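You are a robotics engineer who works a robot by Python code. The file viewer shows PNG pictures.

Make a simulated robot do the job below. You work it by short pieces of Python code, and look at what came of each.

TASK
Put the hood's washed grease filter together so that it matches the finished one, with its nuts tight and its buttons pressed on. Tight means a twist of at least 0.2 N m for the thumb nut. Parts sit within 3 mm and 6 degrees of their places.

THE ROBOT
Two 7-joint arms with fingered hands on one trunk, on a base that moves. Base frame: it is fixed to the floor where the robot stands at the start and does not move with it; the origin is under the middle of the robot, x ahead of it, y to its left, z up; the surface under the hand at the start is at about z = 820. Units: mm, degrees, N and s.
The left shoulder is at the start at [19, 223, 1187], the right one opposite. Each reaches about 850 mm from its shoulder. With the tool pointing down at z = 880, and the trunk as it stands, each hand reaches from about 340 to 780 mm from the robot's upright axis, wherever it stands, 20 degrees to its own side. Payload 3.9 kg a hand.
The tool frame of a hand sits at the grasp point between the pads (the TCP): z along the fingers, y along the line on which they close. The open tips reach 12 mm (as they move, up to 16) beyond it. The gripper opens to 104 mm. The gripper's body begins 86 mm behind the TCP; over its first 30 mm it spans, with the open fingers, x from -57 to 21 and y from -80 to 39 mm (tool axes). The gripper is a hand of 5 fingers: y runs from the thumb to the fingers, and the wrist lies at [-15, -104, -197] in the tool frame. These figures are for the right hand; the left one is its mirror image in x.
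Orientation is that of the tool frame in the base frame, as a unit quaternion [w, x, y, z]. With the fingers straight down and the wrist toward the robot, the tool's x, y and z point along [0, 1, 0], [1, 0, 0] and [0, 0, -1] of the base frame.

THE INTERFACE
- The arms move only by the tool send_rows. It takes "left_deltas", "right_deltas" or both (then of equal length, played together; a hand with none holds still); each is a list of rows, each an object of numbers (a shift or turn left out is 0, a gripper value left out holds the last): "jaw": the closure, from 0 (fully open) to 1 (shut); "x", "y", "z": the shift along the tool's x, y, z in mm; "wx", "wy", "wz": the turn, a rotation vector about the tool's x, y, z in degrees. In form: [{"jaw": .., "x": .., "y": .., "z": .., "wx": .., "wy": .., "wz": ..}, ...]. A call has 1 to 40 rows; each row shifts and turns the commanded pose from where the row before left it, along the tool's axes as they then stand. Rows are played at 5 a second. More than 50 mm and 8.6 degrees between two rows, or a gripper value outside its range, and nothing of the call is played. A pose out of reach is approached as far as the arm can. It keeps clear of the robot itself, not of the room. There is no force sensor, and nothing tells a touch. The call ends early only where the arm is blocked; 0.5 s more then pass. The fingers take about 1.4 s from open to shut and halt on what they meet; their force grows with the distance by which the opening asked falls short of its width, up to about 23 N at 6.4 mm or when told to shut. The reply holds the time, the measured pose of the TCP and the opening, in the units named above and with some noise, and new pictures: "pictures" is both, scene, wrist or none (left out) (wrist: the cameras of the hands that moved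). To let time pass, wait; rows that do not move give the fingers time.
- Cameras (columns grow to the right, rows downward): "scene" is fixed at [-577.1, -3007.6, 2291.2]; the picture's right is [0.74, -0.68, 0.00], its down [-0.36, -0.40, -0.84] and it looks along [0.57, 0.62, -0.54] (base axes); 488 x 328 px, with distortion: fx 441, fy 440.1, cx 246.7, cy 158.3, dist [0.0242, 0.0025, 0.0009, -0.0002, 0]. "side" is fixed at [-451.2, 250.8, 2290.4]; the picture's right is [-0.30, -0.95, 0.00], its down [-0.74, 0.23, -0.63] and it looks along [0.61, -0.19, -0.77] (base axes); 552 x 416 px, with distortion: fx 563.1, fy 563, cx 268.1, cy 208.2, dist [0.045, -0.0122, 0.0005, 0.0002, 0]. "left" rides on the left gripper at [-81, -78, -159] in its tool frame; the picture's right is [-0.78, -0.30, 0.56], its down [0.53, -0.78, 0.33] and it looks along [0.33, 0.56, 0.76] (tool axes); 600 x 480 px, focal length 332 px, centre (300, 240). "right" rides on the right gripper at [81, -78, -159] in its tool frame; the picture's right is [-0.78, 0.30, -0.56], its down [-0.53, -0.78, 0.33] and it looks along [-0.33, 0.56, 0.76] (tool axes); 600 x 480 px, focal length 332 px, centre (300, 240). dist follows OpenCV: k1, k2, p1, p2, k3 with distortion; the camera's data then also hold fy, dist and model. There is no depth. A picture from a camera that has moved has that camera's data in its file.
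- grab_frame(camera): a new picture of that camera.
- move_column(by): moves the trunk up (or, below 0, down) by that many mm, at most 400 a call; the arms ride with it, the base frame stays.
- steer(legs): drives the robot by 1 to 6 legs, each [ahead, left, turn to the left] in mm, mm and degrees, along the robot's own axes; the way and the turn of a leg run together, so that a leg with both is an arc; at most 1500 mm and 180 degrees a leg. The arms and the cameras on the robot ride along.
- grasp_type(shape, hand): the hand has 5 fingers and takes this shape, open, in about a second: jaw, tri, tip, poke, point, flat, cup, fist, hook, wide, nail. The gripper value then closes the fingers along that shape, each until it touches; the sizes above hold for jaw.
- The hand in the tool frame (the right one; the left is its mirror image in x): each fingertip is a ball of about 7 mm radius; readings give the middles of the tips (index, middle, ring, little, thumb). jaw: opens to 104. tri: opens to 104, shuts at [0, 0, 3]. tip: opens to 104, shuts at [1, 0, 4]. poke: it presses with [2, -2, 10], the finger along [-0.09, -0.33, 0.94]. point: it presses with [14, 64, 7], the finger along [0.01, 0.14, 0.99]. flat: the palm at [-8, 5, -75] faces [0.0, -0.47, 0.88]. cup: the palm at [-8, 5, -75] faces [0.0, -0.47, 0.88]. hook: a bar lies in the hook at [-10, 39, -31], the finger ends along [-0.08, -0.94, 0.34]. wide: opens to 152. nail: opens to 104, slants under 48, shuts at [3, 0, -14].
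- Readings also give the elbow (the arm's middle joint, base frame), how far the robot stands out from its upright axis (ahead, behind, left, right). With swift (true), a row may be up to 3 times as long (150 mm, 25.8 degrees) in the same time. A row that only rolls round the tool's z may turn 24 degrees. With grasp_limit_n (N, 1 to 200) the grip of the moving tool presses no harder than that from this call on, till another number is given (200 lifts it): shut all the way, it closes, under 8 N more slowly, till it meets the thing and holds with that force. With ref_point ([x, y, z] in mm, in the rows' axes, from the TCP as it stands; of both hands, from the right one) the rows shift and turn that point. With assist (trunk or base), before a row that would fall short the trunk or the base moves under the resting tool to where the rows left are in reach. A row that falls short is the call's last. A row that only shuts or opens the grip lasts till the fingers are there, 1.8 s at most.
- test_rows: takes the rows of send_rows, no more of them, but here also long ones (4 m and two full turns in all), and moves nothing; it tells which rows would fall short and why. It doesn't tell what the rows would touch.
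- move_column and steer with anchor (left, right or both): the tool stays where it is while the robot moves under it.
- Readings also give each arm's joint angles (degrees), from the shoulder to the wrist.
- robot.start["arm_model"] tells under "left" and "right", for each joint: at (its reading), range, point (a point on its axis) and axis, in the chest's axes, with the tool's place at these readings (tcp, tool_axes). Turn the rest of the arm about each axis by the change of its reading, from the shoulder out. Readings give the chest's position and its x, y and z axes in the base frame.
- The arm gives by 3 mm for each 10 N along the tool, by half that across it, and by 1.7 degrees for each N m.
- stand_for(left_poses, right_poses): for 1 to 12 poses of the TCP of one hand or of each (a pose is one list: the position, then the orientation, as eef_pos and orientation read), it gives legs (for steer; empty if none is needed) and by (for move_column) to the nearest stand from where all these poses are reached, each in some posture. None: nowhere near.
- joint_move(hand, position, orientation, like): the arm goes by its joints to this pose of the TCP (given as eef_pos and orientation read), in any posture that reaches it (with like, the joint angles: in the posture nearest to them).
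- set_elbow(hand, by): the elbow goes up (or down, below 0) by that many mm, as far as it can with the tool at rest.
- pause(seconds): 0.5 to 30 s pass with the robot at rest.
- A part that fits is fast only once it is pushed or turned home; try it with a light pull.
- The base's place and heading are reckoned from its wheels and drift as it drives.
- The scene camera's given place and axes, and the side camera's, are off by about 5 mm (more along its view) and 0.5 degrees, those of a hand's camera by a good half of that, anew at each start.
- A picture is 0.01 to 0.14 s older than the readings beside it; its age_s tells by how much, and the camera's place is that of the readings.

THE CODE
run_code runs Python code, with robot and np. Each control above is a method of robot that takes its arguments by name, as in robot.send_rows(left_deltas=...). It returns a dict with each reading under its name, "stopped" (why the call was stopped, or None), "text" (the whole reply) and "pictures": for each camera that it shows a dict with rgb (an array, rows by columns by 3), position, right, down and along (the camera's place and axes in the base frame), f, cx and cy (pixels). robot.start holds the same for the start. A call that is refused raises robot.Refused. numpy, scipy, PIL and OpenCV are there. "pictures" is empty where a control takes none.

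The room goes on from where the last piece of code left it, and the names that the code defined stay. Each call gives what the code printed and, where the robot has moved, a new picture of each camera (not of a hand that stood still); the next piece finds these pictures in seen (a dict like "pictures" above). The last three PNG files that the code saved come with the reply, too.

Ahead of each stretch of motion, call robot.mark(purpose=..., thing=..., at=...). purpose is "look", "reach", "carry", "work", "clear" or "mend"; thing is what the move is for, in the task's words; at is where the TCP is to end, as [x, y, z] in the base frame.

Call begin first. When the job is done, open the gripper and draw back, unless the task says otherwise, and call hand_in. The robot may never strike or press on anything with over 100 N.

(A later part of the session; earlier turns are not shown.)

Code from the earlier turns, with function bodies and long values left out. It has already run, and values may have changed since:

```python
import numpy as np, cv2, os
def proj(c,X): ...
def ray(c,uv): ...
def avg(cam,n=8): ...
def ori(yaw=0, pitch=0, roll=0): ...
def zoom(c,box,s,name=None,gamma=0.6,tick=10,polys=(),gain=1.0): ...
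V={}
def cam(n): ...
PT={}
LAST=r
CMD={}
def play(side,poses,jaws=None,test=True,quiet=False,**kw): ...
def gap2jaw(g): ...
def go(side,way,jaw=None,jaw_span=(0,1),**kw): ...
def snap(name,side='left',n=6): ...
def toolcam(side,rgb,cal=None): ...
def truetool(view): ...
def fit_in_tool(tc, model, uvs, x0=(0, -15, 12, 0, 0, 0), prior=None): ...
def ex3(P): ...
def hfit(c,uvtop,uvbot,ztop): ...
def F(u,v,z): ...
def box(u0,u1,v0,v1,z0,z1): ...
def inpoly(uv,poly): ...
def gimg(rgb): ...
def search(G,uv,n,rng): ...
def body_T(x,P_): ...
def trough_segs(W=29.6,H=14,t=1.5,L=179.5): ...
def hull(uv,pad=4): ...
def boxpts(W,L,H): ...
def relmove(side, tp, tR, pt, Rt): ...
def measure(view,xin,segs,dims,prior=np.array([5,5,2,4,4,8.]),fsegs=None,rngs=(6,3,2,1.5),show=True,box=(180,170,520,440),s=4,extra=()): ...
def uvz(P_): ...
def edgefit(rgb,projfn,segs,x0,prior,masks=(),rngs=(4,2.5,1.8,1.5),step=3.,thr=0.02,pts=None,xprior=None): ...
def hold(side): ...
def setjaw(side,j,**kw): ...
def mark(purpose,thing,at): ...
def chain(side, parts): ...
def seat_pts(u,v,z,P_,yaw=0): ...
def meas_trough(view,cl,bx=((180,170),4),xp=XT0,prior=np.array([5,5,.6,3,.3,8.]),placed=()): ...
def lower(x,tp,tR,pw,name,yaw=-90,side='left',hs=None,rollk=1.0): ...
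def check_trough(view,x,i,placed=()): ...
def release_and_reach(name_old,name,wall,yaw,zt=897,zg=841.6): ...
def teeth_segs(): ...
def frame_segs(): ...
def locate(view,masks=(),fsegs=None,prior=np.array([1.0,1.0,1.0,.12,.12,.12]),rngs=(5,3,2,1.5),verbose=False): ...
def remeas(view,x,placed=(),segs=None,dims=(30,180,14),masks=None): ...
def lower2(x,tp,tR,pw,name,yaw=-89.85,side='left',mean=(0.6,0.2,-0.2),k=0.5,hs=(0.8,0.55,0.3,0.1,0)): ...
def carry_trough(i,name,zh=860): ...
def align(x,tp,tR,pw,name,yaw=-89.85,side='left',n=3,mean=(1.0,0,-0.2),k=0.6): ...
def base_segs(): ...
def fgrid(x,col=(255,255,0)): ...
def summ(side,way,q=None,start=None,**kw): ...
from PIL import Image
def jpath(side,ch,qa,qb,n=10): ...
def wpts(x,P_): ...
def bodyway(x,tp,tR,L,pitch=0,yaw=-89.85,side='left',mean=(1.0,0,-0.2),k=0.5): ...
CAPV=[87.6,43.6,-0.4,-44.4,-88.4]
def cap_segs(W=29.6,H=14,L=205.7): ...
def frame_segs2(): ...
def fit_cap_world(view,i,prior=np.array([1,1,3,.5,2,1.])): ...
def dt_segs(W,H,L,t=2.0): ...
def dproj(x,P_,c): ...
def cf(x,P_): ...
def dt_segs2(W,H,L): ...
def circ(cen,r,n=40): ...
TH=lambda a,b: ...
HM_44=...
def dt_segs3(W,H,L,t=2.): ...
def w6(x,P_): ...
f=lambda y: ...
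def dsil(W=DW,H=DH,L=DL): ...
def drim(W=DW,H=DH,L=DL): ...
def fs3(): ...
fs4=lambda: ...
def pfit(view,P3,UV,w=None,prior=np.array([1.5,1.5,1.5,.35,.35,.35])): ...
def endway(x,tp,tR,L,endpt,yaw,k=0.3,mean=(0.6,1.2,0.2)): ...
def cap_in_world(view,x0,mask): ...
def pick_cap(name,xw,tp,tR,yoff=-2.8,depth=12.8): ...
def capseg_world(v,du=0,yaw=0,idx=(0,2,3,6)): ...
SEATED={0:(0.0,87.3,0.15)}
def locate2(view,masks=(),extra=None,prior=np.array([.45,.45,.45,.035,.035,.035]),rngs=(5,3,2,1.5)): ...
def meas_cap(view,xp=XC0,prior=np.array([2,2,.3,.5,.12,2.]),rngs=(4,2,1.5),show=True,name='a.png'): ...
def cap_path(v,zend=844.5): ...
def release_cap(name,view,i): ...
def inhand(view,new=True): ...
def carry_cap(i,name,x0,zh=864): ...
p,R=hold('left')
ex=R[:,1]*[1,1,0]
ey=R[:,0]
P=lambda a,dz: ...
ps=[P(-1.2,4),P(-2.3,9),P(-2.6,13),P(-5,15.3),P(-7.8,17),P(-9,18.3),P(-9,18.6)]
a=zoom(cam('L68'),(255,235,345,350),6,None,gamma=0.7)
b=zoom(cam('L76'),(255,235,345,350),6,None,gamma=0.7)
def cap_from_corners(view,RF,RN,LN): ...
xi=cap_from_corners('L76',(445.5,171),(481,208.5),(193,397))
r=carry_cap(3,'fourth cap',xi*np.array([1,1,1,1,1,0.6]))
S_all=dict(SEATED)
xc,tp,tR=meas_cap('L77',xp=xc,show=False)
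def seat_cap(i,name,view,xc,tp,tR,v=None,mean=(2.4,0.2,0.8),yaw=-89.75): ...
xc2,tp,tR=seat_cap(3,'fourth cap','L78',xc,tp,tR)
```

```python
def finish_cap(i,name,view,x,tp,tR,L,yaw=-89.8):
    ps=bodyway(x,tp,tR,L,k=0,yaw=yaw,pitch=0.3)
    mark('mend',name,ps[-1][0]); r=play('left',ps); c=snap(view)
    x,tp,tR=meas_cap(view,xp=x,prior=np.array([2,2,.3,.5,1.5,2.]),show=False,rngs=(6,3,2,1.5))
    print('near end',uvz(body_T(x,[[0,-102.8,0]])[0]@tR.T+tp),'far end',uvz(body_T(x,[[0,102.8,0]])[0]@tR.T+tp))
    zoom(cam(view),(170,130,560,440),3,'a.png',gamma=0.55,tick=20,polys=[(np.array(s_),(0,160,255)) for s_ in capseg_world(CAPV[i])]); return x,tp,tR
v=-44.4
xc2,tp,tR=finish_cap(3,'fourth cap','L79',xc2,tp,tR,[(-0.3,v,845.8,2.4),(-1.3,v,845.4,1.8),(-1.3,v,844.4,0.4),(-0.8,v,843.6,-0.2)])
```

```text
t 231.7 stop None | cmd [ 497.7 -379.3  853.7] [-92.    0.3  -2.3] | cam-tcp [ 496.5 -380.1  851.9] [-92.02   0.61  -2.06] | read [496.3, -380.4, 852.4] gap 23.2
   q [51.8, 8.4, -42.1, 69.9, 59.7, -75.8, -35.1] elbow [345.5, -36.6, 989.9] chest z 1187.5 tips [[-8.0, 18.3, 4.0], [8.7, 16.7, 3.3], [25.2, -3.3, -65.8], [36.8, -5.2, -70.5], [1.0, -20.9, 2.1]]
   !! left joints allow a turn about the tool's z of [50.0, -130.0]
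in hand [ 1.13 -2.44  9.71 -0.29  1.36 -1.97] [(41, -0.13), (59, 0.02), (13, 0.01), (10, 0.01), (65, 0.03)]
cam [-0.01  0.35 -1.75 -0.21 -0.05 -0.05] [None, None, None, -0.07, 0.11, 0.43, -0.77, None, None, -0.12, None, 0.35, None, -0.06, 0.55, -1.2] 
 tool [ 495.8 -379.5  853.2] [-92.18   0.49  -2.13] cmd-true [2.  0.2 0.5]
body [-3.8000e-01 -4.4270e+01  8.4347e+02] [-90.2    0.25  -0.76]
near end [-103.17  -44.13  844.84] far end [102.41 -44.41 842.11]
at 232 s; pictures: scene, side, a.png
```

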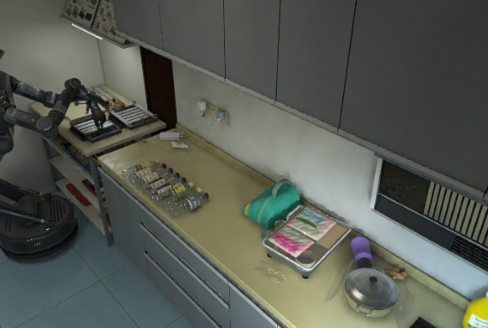

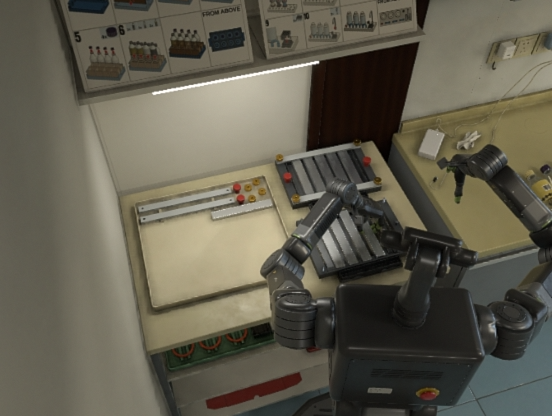

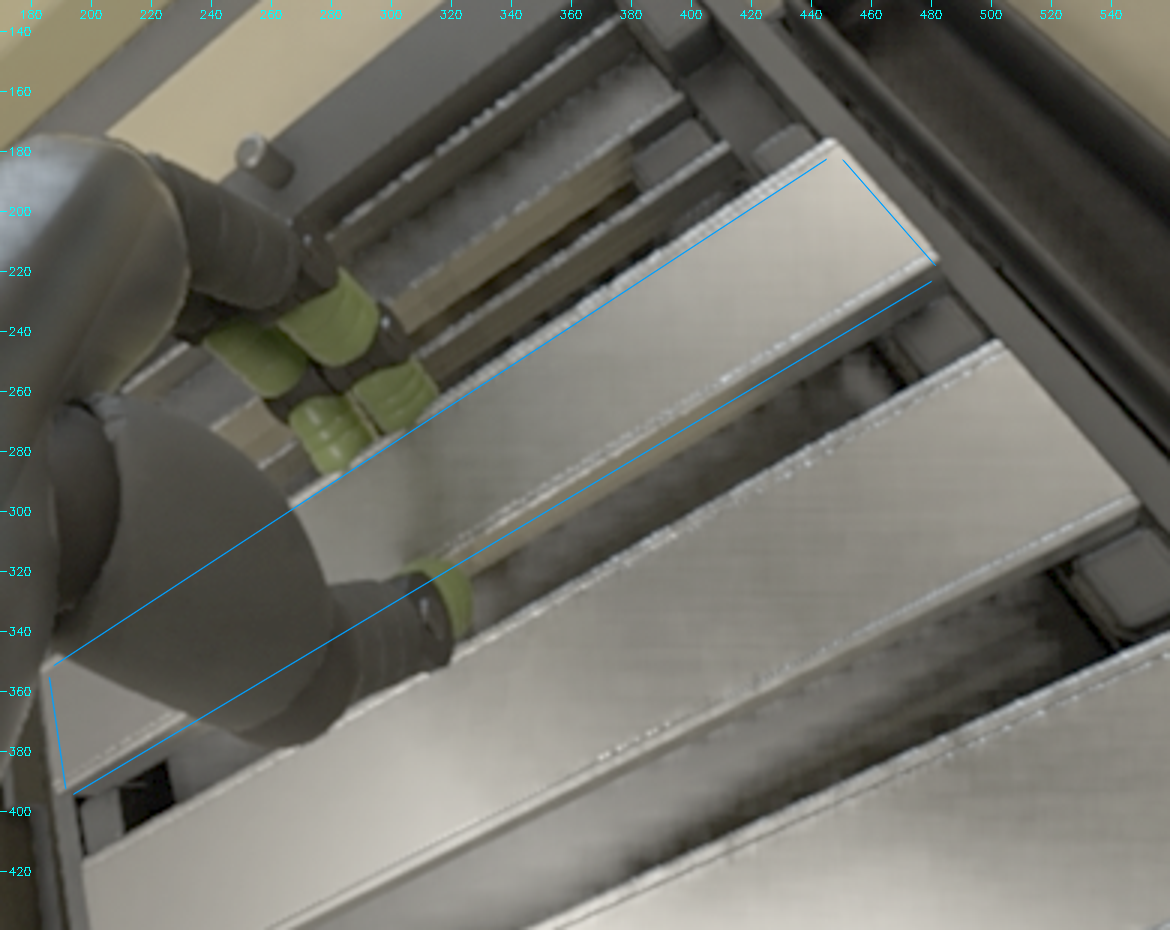

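```python
release_cap('fourth cap','L80',3)
print({k:np.round(PT[k],1).tolist() for k in ['b1','b2','n1','n2','n3','n4']})
a=zoom(cam('L52'),(180,60,310,170),8,'b.png',gamma=0.7,tick=10)
for n in V:
    c=cam(n); uv=proj(c,[[750,-25,850]])[0]; d=np.linalg.norm(c['position']-[750,-25,850])
    if 10<uv[0]<590 and 10<uv[1]<470 and not inpoly(uv[None],HM_44)[0] and (np.array([750,-25,850])-c['position'])@c['along']>0: print(n,uv.round(),round(d),c['position'].round())
```

```text
t 234.0 stop None | cmd [ 498.  -381.3  881.7] [-92.    0.3  -2.3] | cam-tcp [ 496.8 -381.7  880.3] [-92.07   0.63  -2.04] | read [496.6, -380.9, 880.2] gap 39.0
   q [53.9, 8.4, -41.6, 71.7, 60.2, -78.6, -32.8] elbow [352.4, -36.2, 999.4] chest z 1187.5 tips [[-8.1, 26.2, 4.4], [9.4, 25.7, 2.9], [25.1, -7.4, -55.5], [36.8, -6.2, -63.8], [0.4, -26.8, 2.4]]
   !! left joints allow a turn about the tool's z of [50.0, -130.0]
cam [ 0.89 -1.28  0.01 -0.11 -0.06 -0.22] [None, None, None, -0.05, -0.16, 0.29, -0.41, None, None, None, None, -0.77, None, 0.26, 0.82, -0.82] 
 tool [ 495.2 -382.6  880.3] [-92.32   0.65  -2.  ] cmd-true [2.9 1.4 1.4]
cap 3 du dv dz yaw pitch roll [-0.29 -1.    0.05 -0.31 -0.31 -0.92] [(68, -0.05), (13, 0.02), (11, -0.03), (63, 0.06)]
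as seated [-0.41 -0.97 -0.01  0.02 -0.   -0.01] [(68, -0.22), (13, 0.22), (11, -1.1), (63, 0.19)]
{'b1': [750.0, -24.6, 855.8], 'b2': [802.2, -25.7, 855.8], 'n1': [749.2, -63.5, 843.5], 'n2': [801.5, -64.4, 843.4], 'n3': [770.0, -105.5, 843.5], 'n4': [819.4, -98.8, 843.6]}
L0 [518. 125.] 537 [ 481.  132. 1288.]
R0 [124. 113.] 505 [ 459. -144. 1245.]
L2 [325. 222.] 315 [ 572. -101. 1099.]
L14 [255. 151.] 286 [ 521. -101. 1003.]
L18 [244. 121.] 326 [ 472. -103. 1002.]
L23 [235.  95.] 371 [ 421. -102. 1003.]
L27 [240.  62.] 407 [ 376.  -77. 1004.]
L33 [369.  18.] 411 [ 400.   64. 1047.]
L48 [ 89. 178.] 632 [ 288. -414. 1036.]
L49 [235. 130.] 452 [ 383. -152. 1081.]
L50 [198. 135.] 401 [ 419. -138. 1047.]
L51 [206. 139.] 408 [ 408. -141. 1039.]
L52 [209. 140.] 412 [ 410. -142. 1051.]
L53 [165. 144.] 414 [ 393. -122. 1035.]
L54 [162. 141.] 413 [ 392. -122. 1031.]
L55 [ 63. 173.] 624 [ 285. -388. 1053.]
L56 [ 47. 157.] 616 [ 283. -379. 1040.]
L57 [ 35. 147.] 608 [ 284. -364. 1043.]
L58 [ 70. 168.] 622 [ 284. -375. 1069.]
at 234 s; pictures: scene, left, side, a.png, b.png
```

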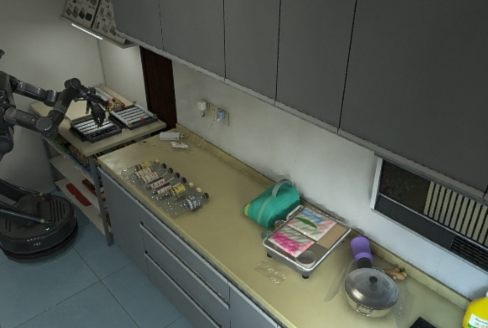

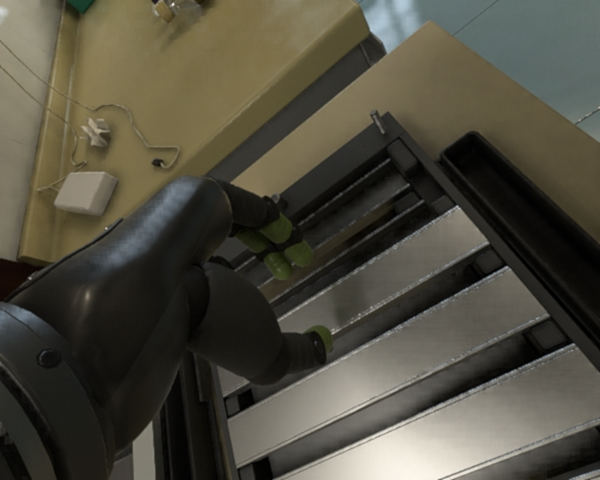

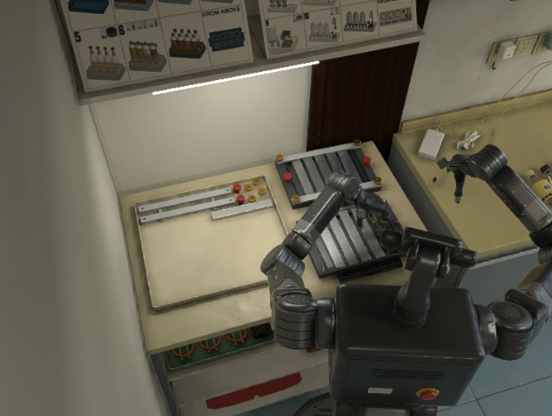

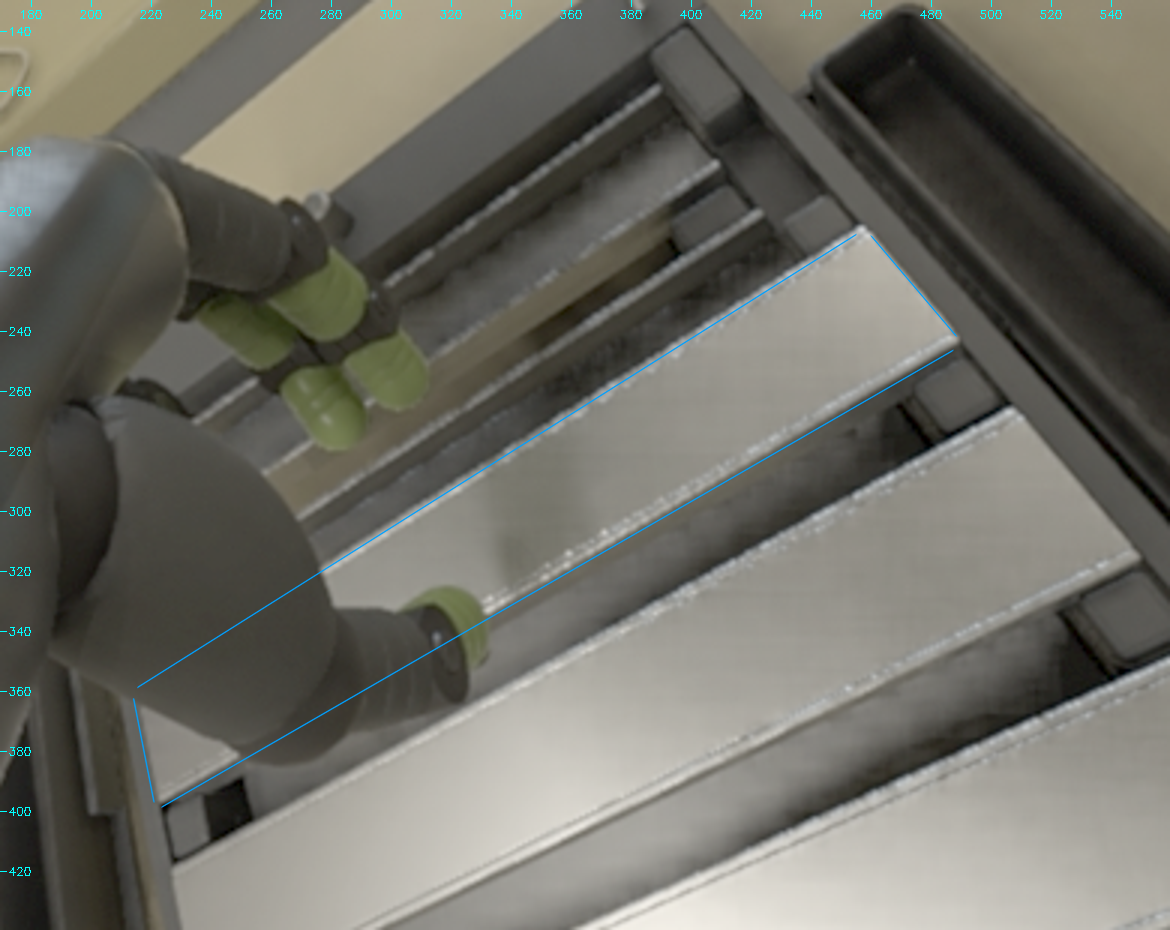

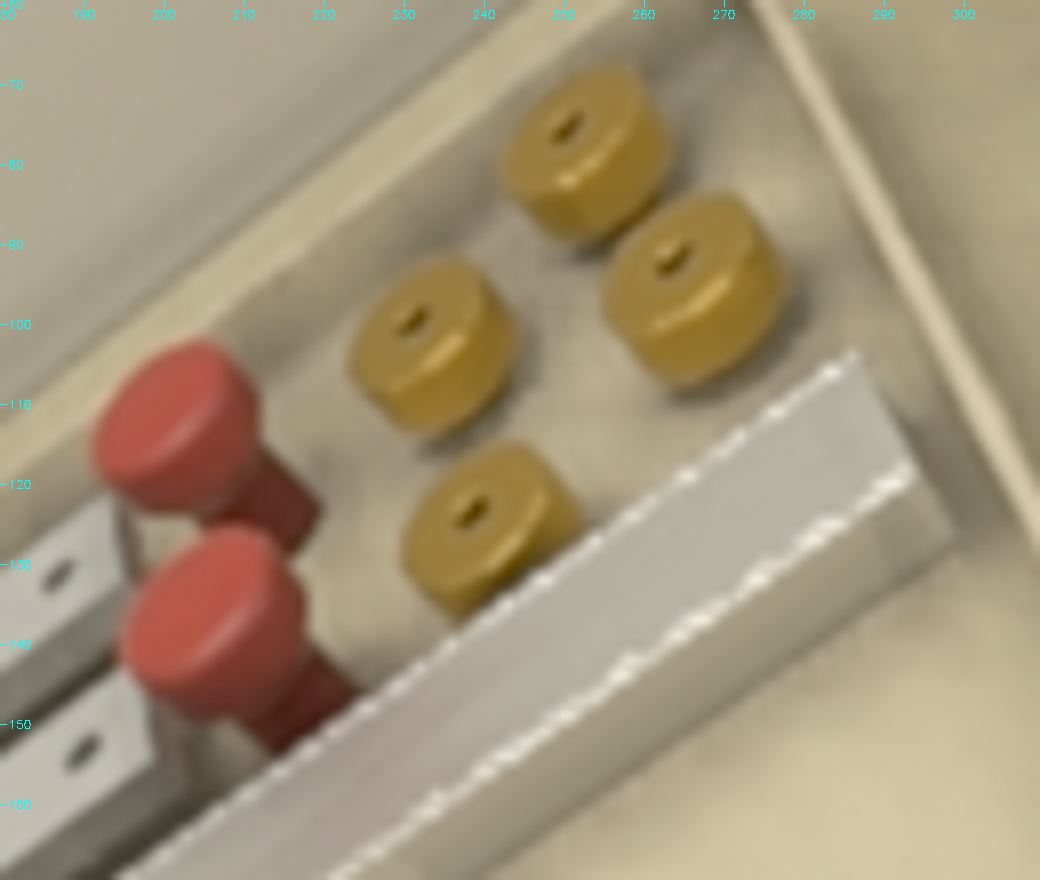

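```python
def ring(cx,cy,z,r,n=48,ph=0):
    t=np.linspace(0,2*np.pi,n+1)+ph; return np.c_[cx+r*np.cos(t),cy+r*np.sin(t),np.full(n+1,z)]
def bpolys(cx,cy,zt,rh=13,th=9,rs=8,H=28,col=(0,255,255)): return [(ring(cx,cy,zt,rh),col),(ring(cx,cy,zt-th,rh),col),(ring(cx,cy,zt-H,rs),col)]
def npolys(cx,cy,zt,r=13,th=12,col=(0,255,255)): return [(ring(cx,cy,zt,r),col),(ring(cx,cy,zt-th,r),col),(ring(cx,cy,zt,2.5),col)]
pol=bpolys(*PT['b1'])+bpolys(*PT['b2'])+sum([npolys(*PT[k]) for k in ['n1','n2','n3','n4']],[])
a=zoom(cam('L2'),(270,120,410,250),7,'a.png',gamma=0.7,tick=10,polys=pol)
a=zoom(cam('L2'),(270,120,410,250),7,'b.png',gamma=0.7,tick=10)
a=zoom(cam('L59'),(205,90,310,190),9,'c.png',gamma=0.7,tick=10,polys=pol)
```

```text
at 234 s; pictures: a.png, b.png, c.png
```

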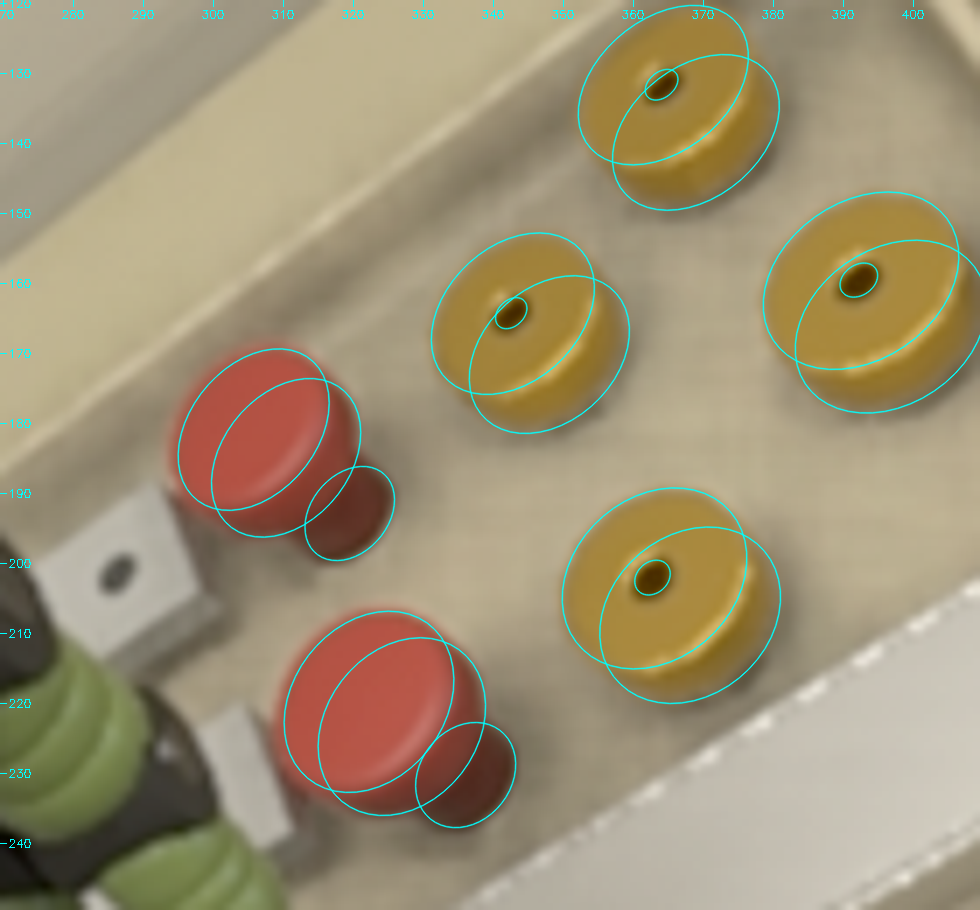

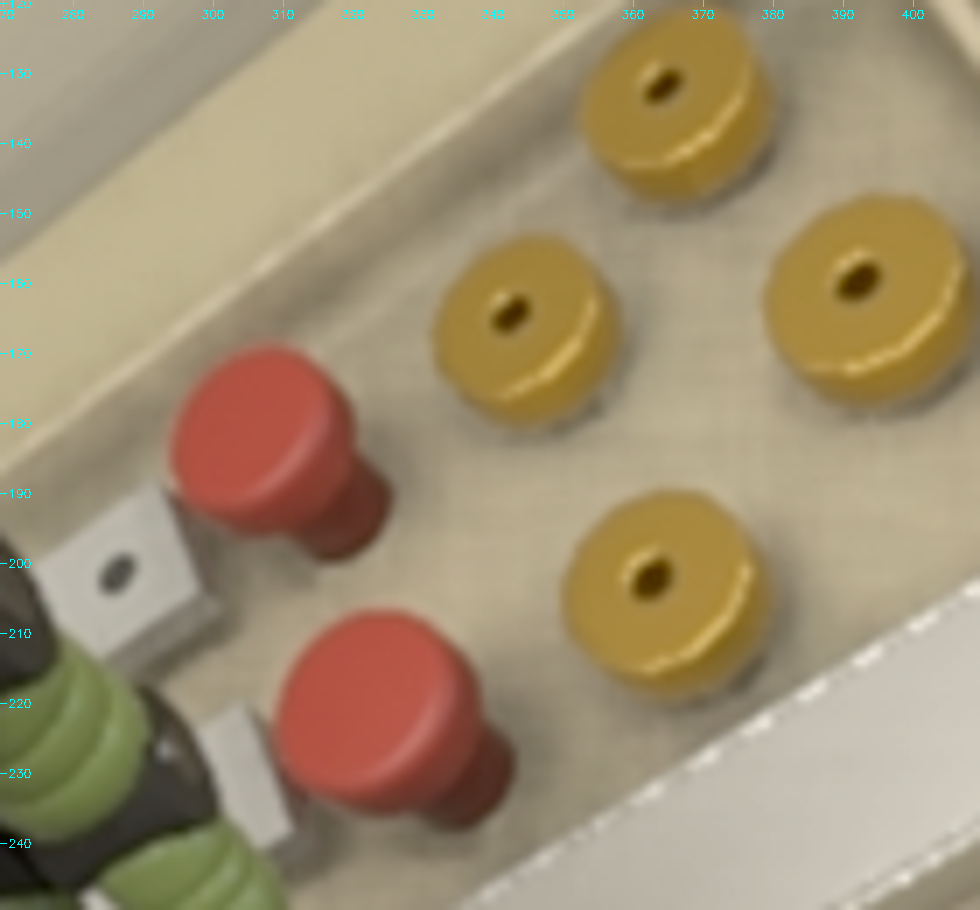

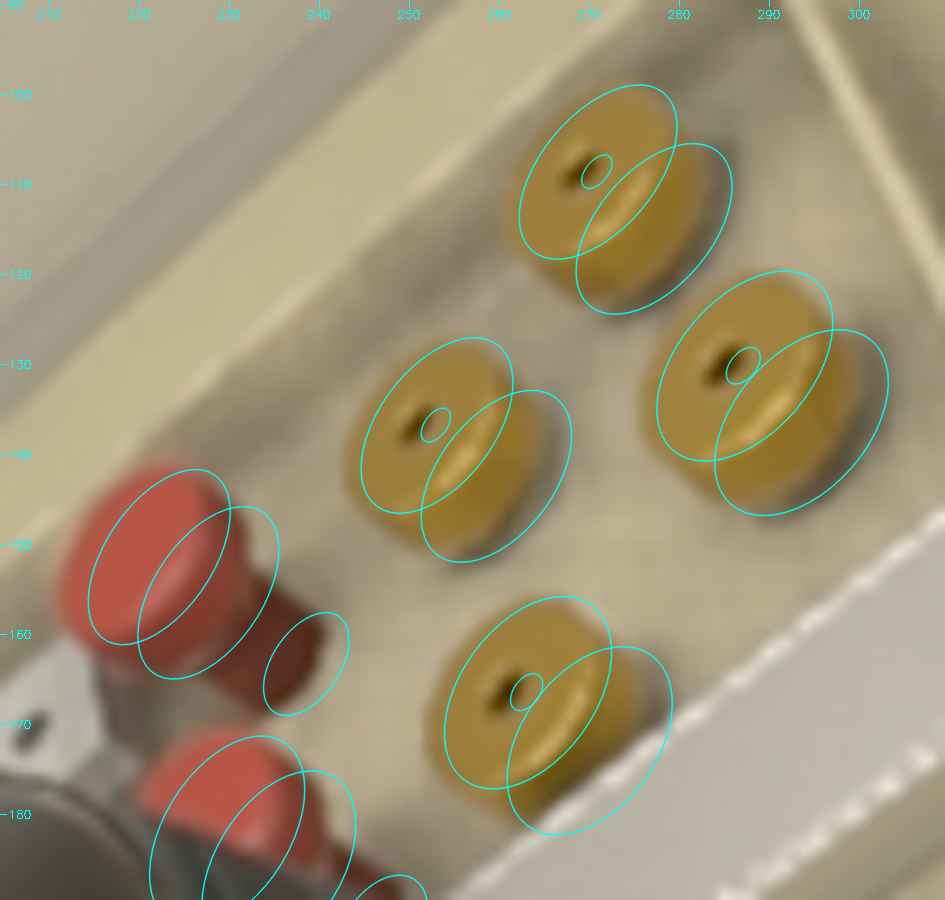

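```python
p,R=hold('left'); g=np.array([751.3,-23.3,854.2]); Rg=ori(-45,0); mark('reach','first button',g)
way=[(np.r_[p[:2],900],R),(np.r_[g[:2],897],Rg),(g+[0,0,19],Rg)]; summ('left',way); summ('left',way+[(g,Rg)])
r=go('left',way,v0=14,v1=6,acc=11,blend=18)
c=snap('L81'); tp,tR=truetool('L81')
pol=bpolys(*PT['b1'][:2],856.3,14,8)+bpolys(*PT['b2'][:2],856.3,14,8)+sum([npolys(*PT[k],13,10) for k in ['n1','n2','n3','n4']],[])
zoom(c,(200,150,440,380),4.5,'a.png',gamma=0.7,tick=10,polys=pol);
```

```text
rows 14 max y 95.0 end [ 386.   86. 1065.] clear wall,table,chest [215.  89.  65.] jm 31.0 err 0.0 [ 63.  32. -24.  36.  60. -65. -43.]
rows 15 max y 95.0 end [ 386.   81. 1062.] clear wall,table,chest [215.  89.  65.] jm 31.0 err 0.0 [ 62.  31. -24.  33.  61. -63. -45.]
t 238.1 stop None | cmd [751.3 -23.3 873.2] [-45.   0.   0.] | cam-tcp [751.2 -25.4 872.3] [-45.16   0.2    0.3 ] | read [750.7, -23.9, 873.0] gap 39.0
   q [62.0, 31.6, -23.3, 37.4, 59.2, -66.0, -42.0] elbow [384.0, 87.9, 1060.0] chest z 1187.2 tips [[-8.1, 26.2, 4.4], [9.4, 25.7, 2.9], [24.5, -6.5, -55.1], [35.9, -8.4, -62.2], [0.4, -26.8, 2.4]]
   !! left joints allow a turn about the tool's z of [10.0, -110.0]
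at 238 s; pictures: scene, left, side, a.png
```

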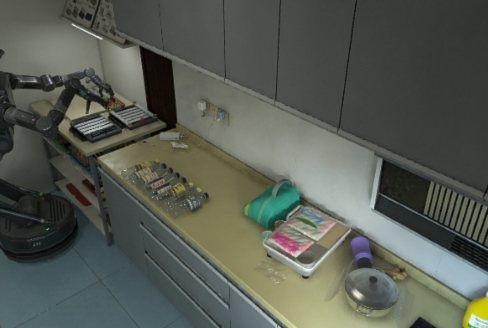

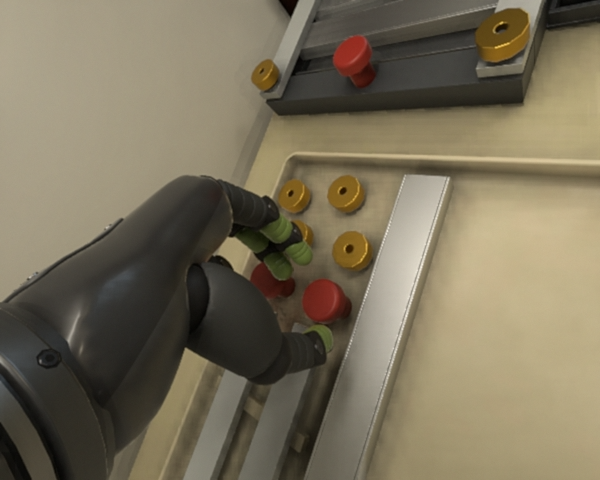

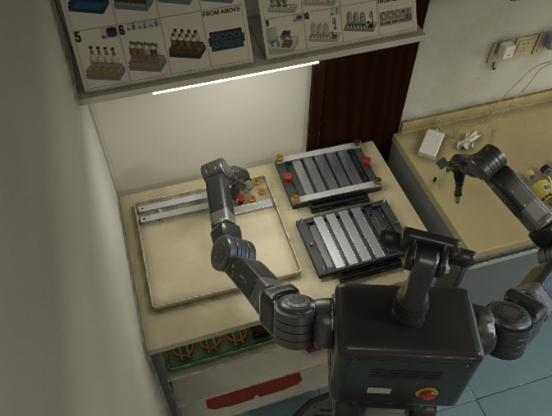

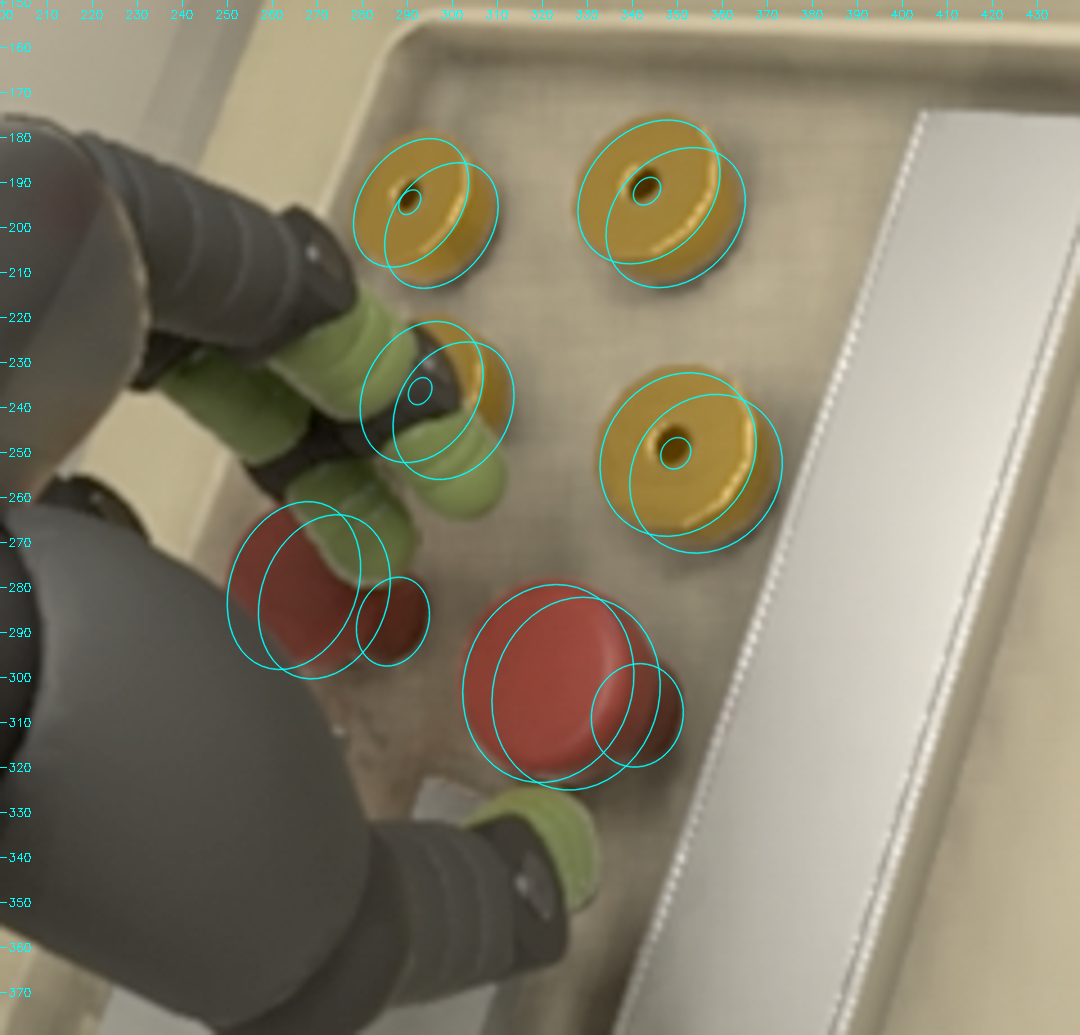

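```python
tc=toolcam('left',V['L81']['rgb'])
tips=LAST['left_fingertips']
for nm,uv,i in (('index',(302,255),0),('middle',(282.5,269.5),1),('thumb',(320.5,336.5),4)):
    d=ray(tc,uv); P0=tc['position']
    print(nm,'read',tips[i],'pred px',proj(tc,[tips[i]])[0].round(1),'on y',(P0+d*(tips[i][1]-P0[1])/d[1]).round(1),'on z',(P0+d*(tips[i][2]-P0[2])/d[2]).round(1))
tc0=toolcam('left',V['L81']['rgb'],cal=np.zeros(6)); print([proj(tc0,[tips[i]])[0].round(1) for i in (0,1,4)])
pol=[(circ(tips[i],7),(255,0,0)) for i in (0,1,4)]
a=zoom(tc,(255,225,345,365),7,None,gamma=0.6,polys=pol); b=zoom(tc,(255,225,345,365),7,None,gamma=0.6)
Image.fromarray(np.hstack([a,b])).save('a.png')
zoom(cam('L81'),(240,0,560,125),3.8,'b.png',gamma=0.6,tick=20);
```

```text
index read [-8.1, 26.2, 4.4] pred px [307.1 254.5] on y [-5.8 26.2  1.6] on z [-4.6 28.1  4.4]
middle read [9.4, 25.7, 2.9] pred px [285.3 268.1] on y [11.5 25.7  2.4] on z [11.7 26.   2.9]
thumb read [0.4, -26.8, 2.4] pred px [322.5 336.7] on y [  0.6 -26.8   0.4] on z [  1.6 -26.1   2.4]
[array([306.8, 260.7]), array([284.2, 274.8]), array([322.7, 347.8])]
at 238 s; pictures: a.png, b.png
```

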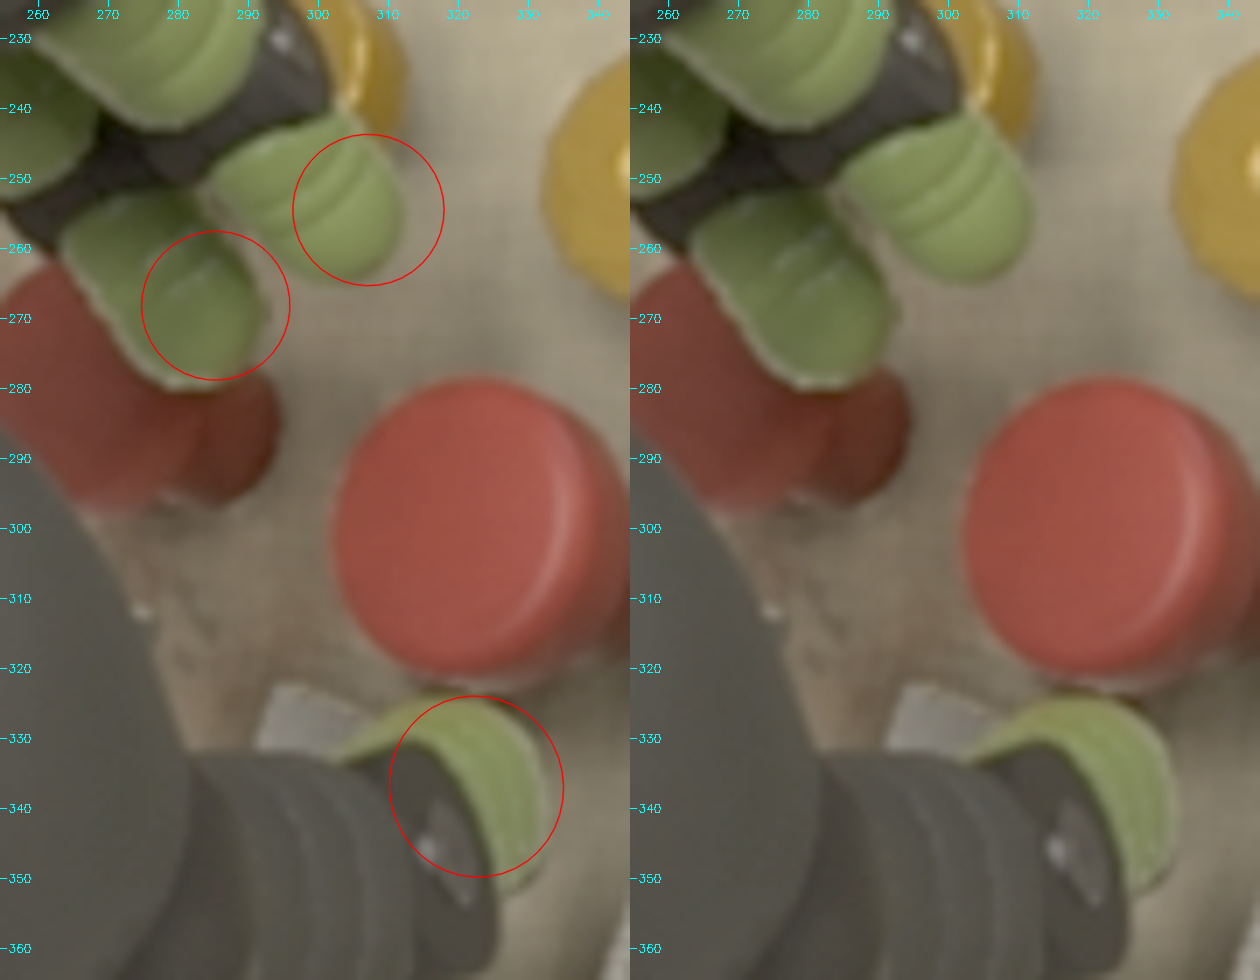

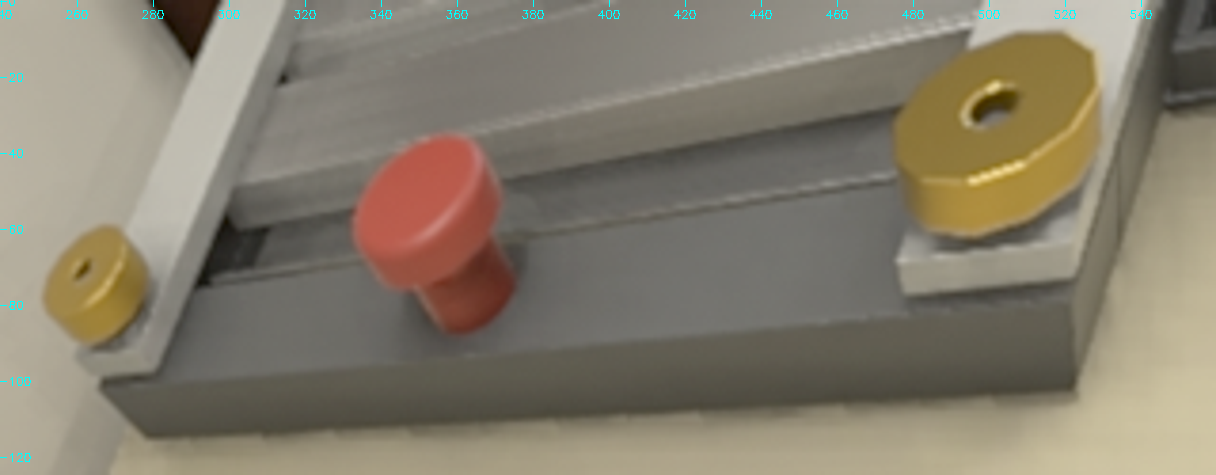

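```python
p,R=hold('left'); g=np.array([748.9,-24.1,853.8]); mark('reach','first button',g)
r=go('left',[(g+[0,0,9],R),(g,R)],jaw=gap2jaw(34),jaw_span=(0,0.4),v0=6,v1=2,acc=3,blend=4,quiet=True)
snap('L82')
r=setjaw('left',1.0,grasp_limit_n=15)
c=snap('L83')
a=zoom(cam('L82'),(255,235,365,365),5,None,gamma=0.6); b=zoom(c,(255,235,365,365),5,None,gamma=0.6)
Image.fromarray(np.hstack([a,b])).save('a.png')
```

```text
t 240.9 stop None | cmd [748.9 -24.1 853.8] [-45.   0.   0.] | cam-tcp [748.8 -25.4 853.6] [-45.19   0.29   0.41] | read [749.4, -25.6, 853.0] gap 21.7
   q [60.5, 31.0, -22.9, 36.3, 59.4, -64.0, -43.3] elbow [380.2, 84.1, 1051.4] chest z 1187.2 tips [[-8.4, 15.7, 4.1], [9.9, 16.0, 4.2], [25.5, -7.4, -60.2], [35.9, -7.7, -65.6], [-0.3, -19.1, 3.0]]
   !! left joints allow a turn about the tool's z of [10.0, -110.0]
at 241 s; pictures: scene, left, side, a.png
```

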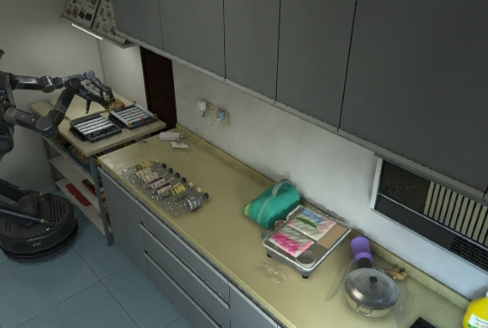

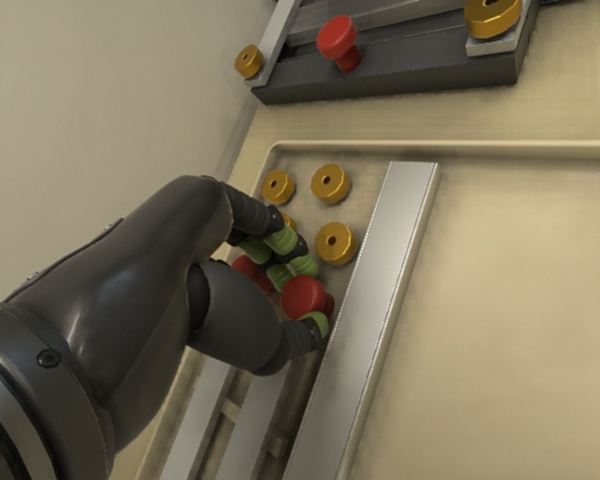

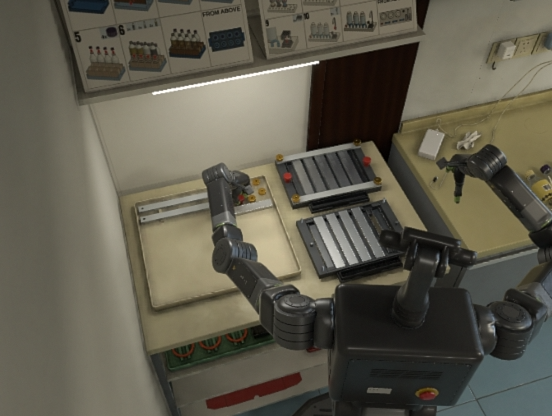

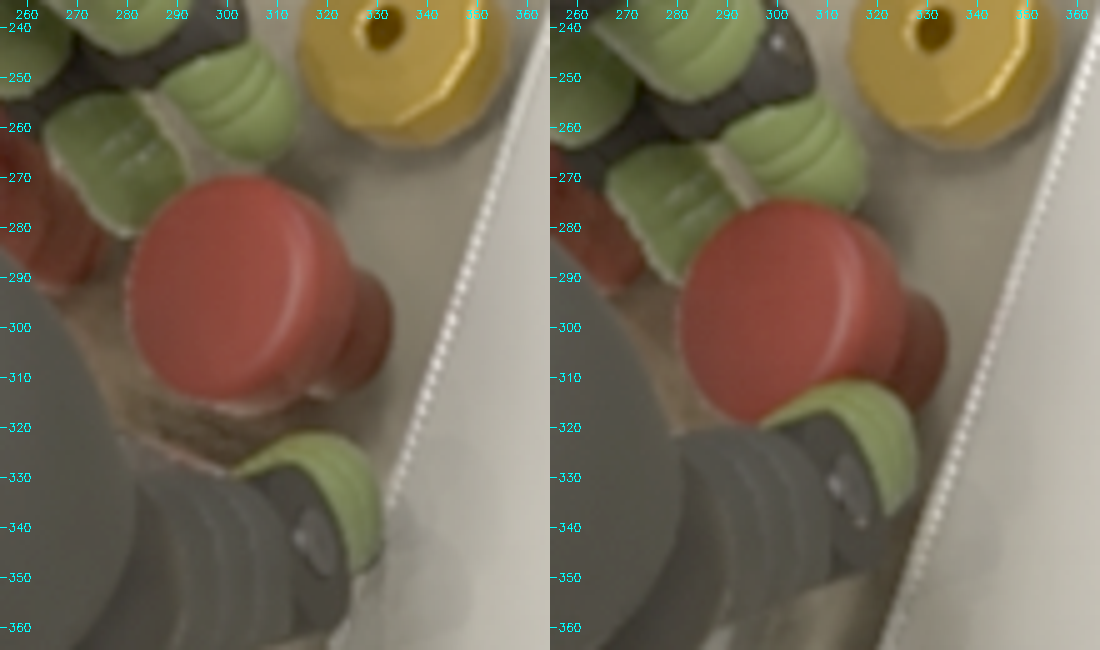

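```python
c=avg('side',4); Image.fromarray(cv2.resize(c['rgb'],None,fx=2,fy=2,interpolation=cv2.INTER_CUBIC)).save('a.png')
c=cam('L83'); zoom(c,(0,0,600,480),2,'b.png',gamma=0.8,tick=50)
zoom(c,(220,220,380,380),6,'c.png',gamma=0.8,tick=10)
```

```text
at 241 s; pictures: a.png, b.png, c.png
```

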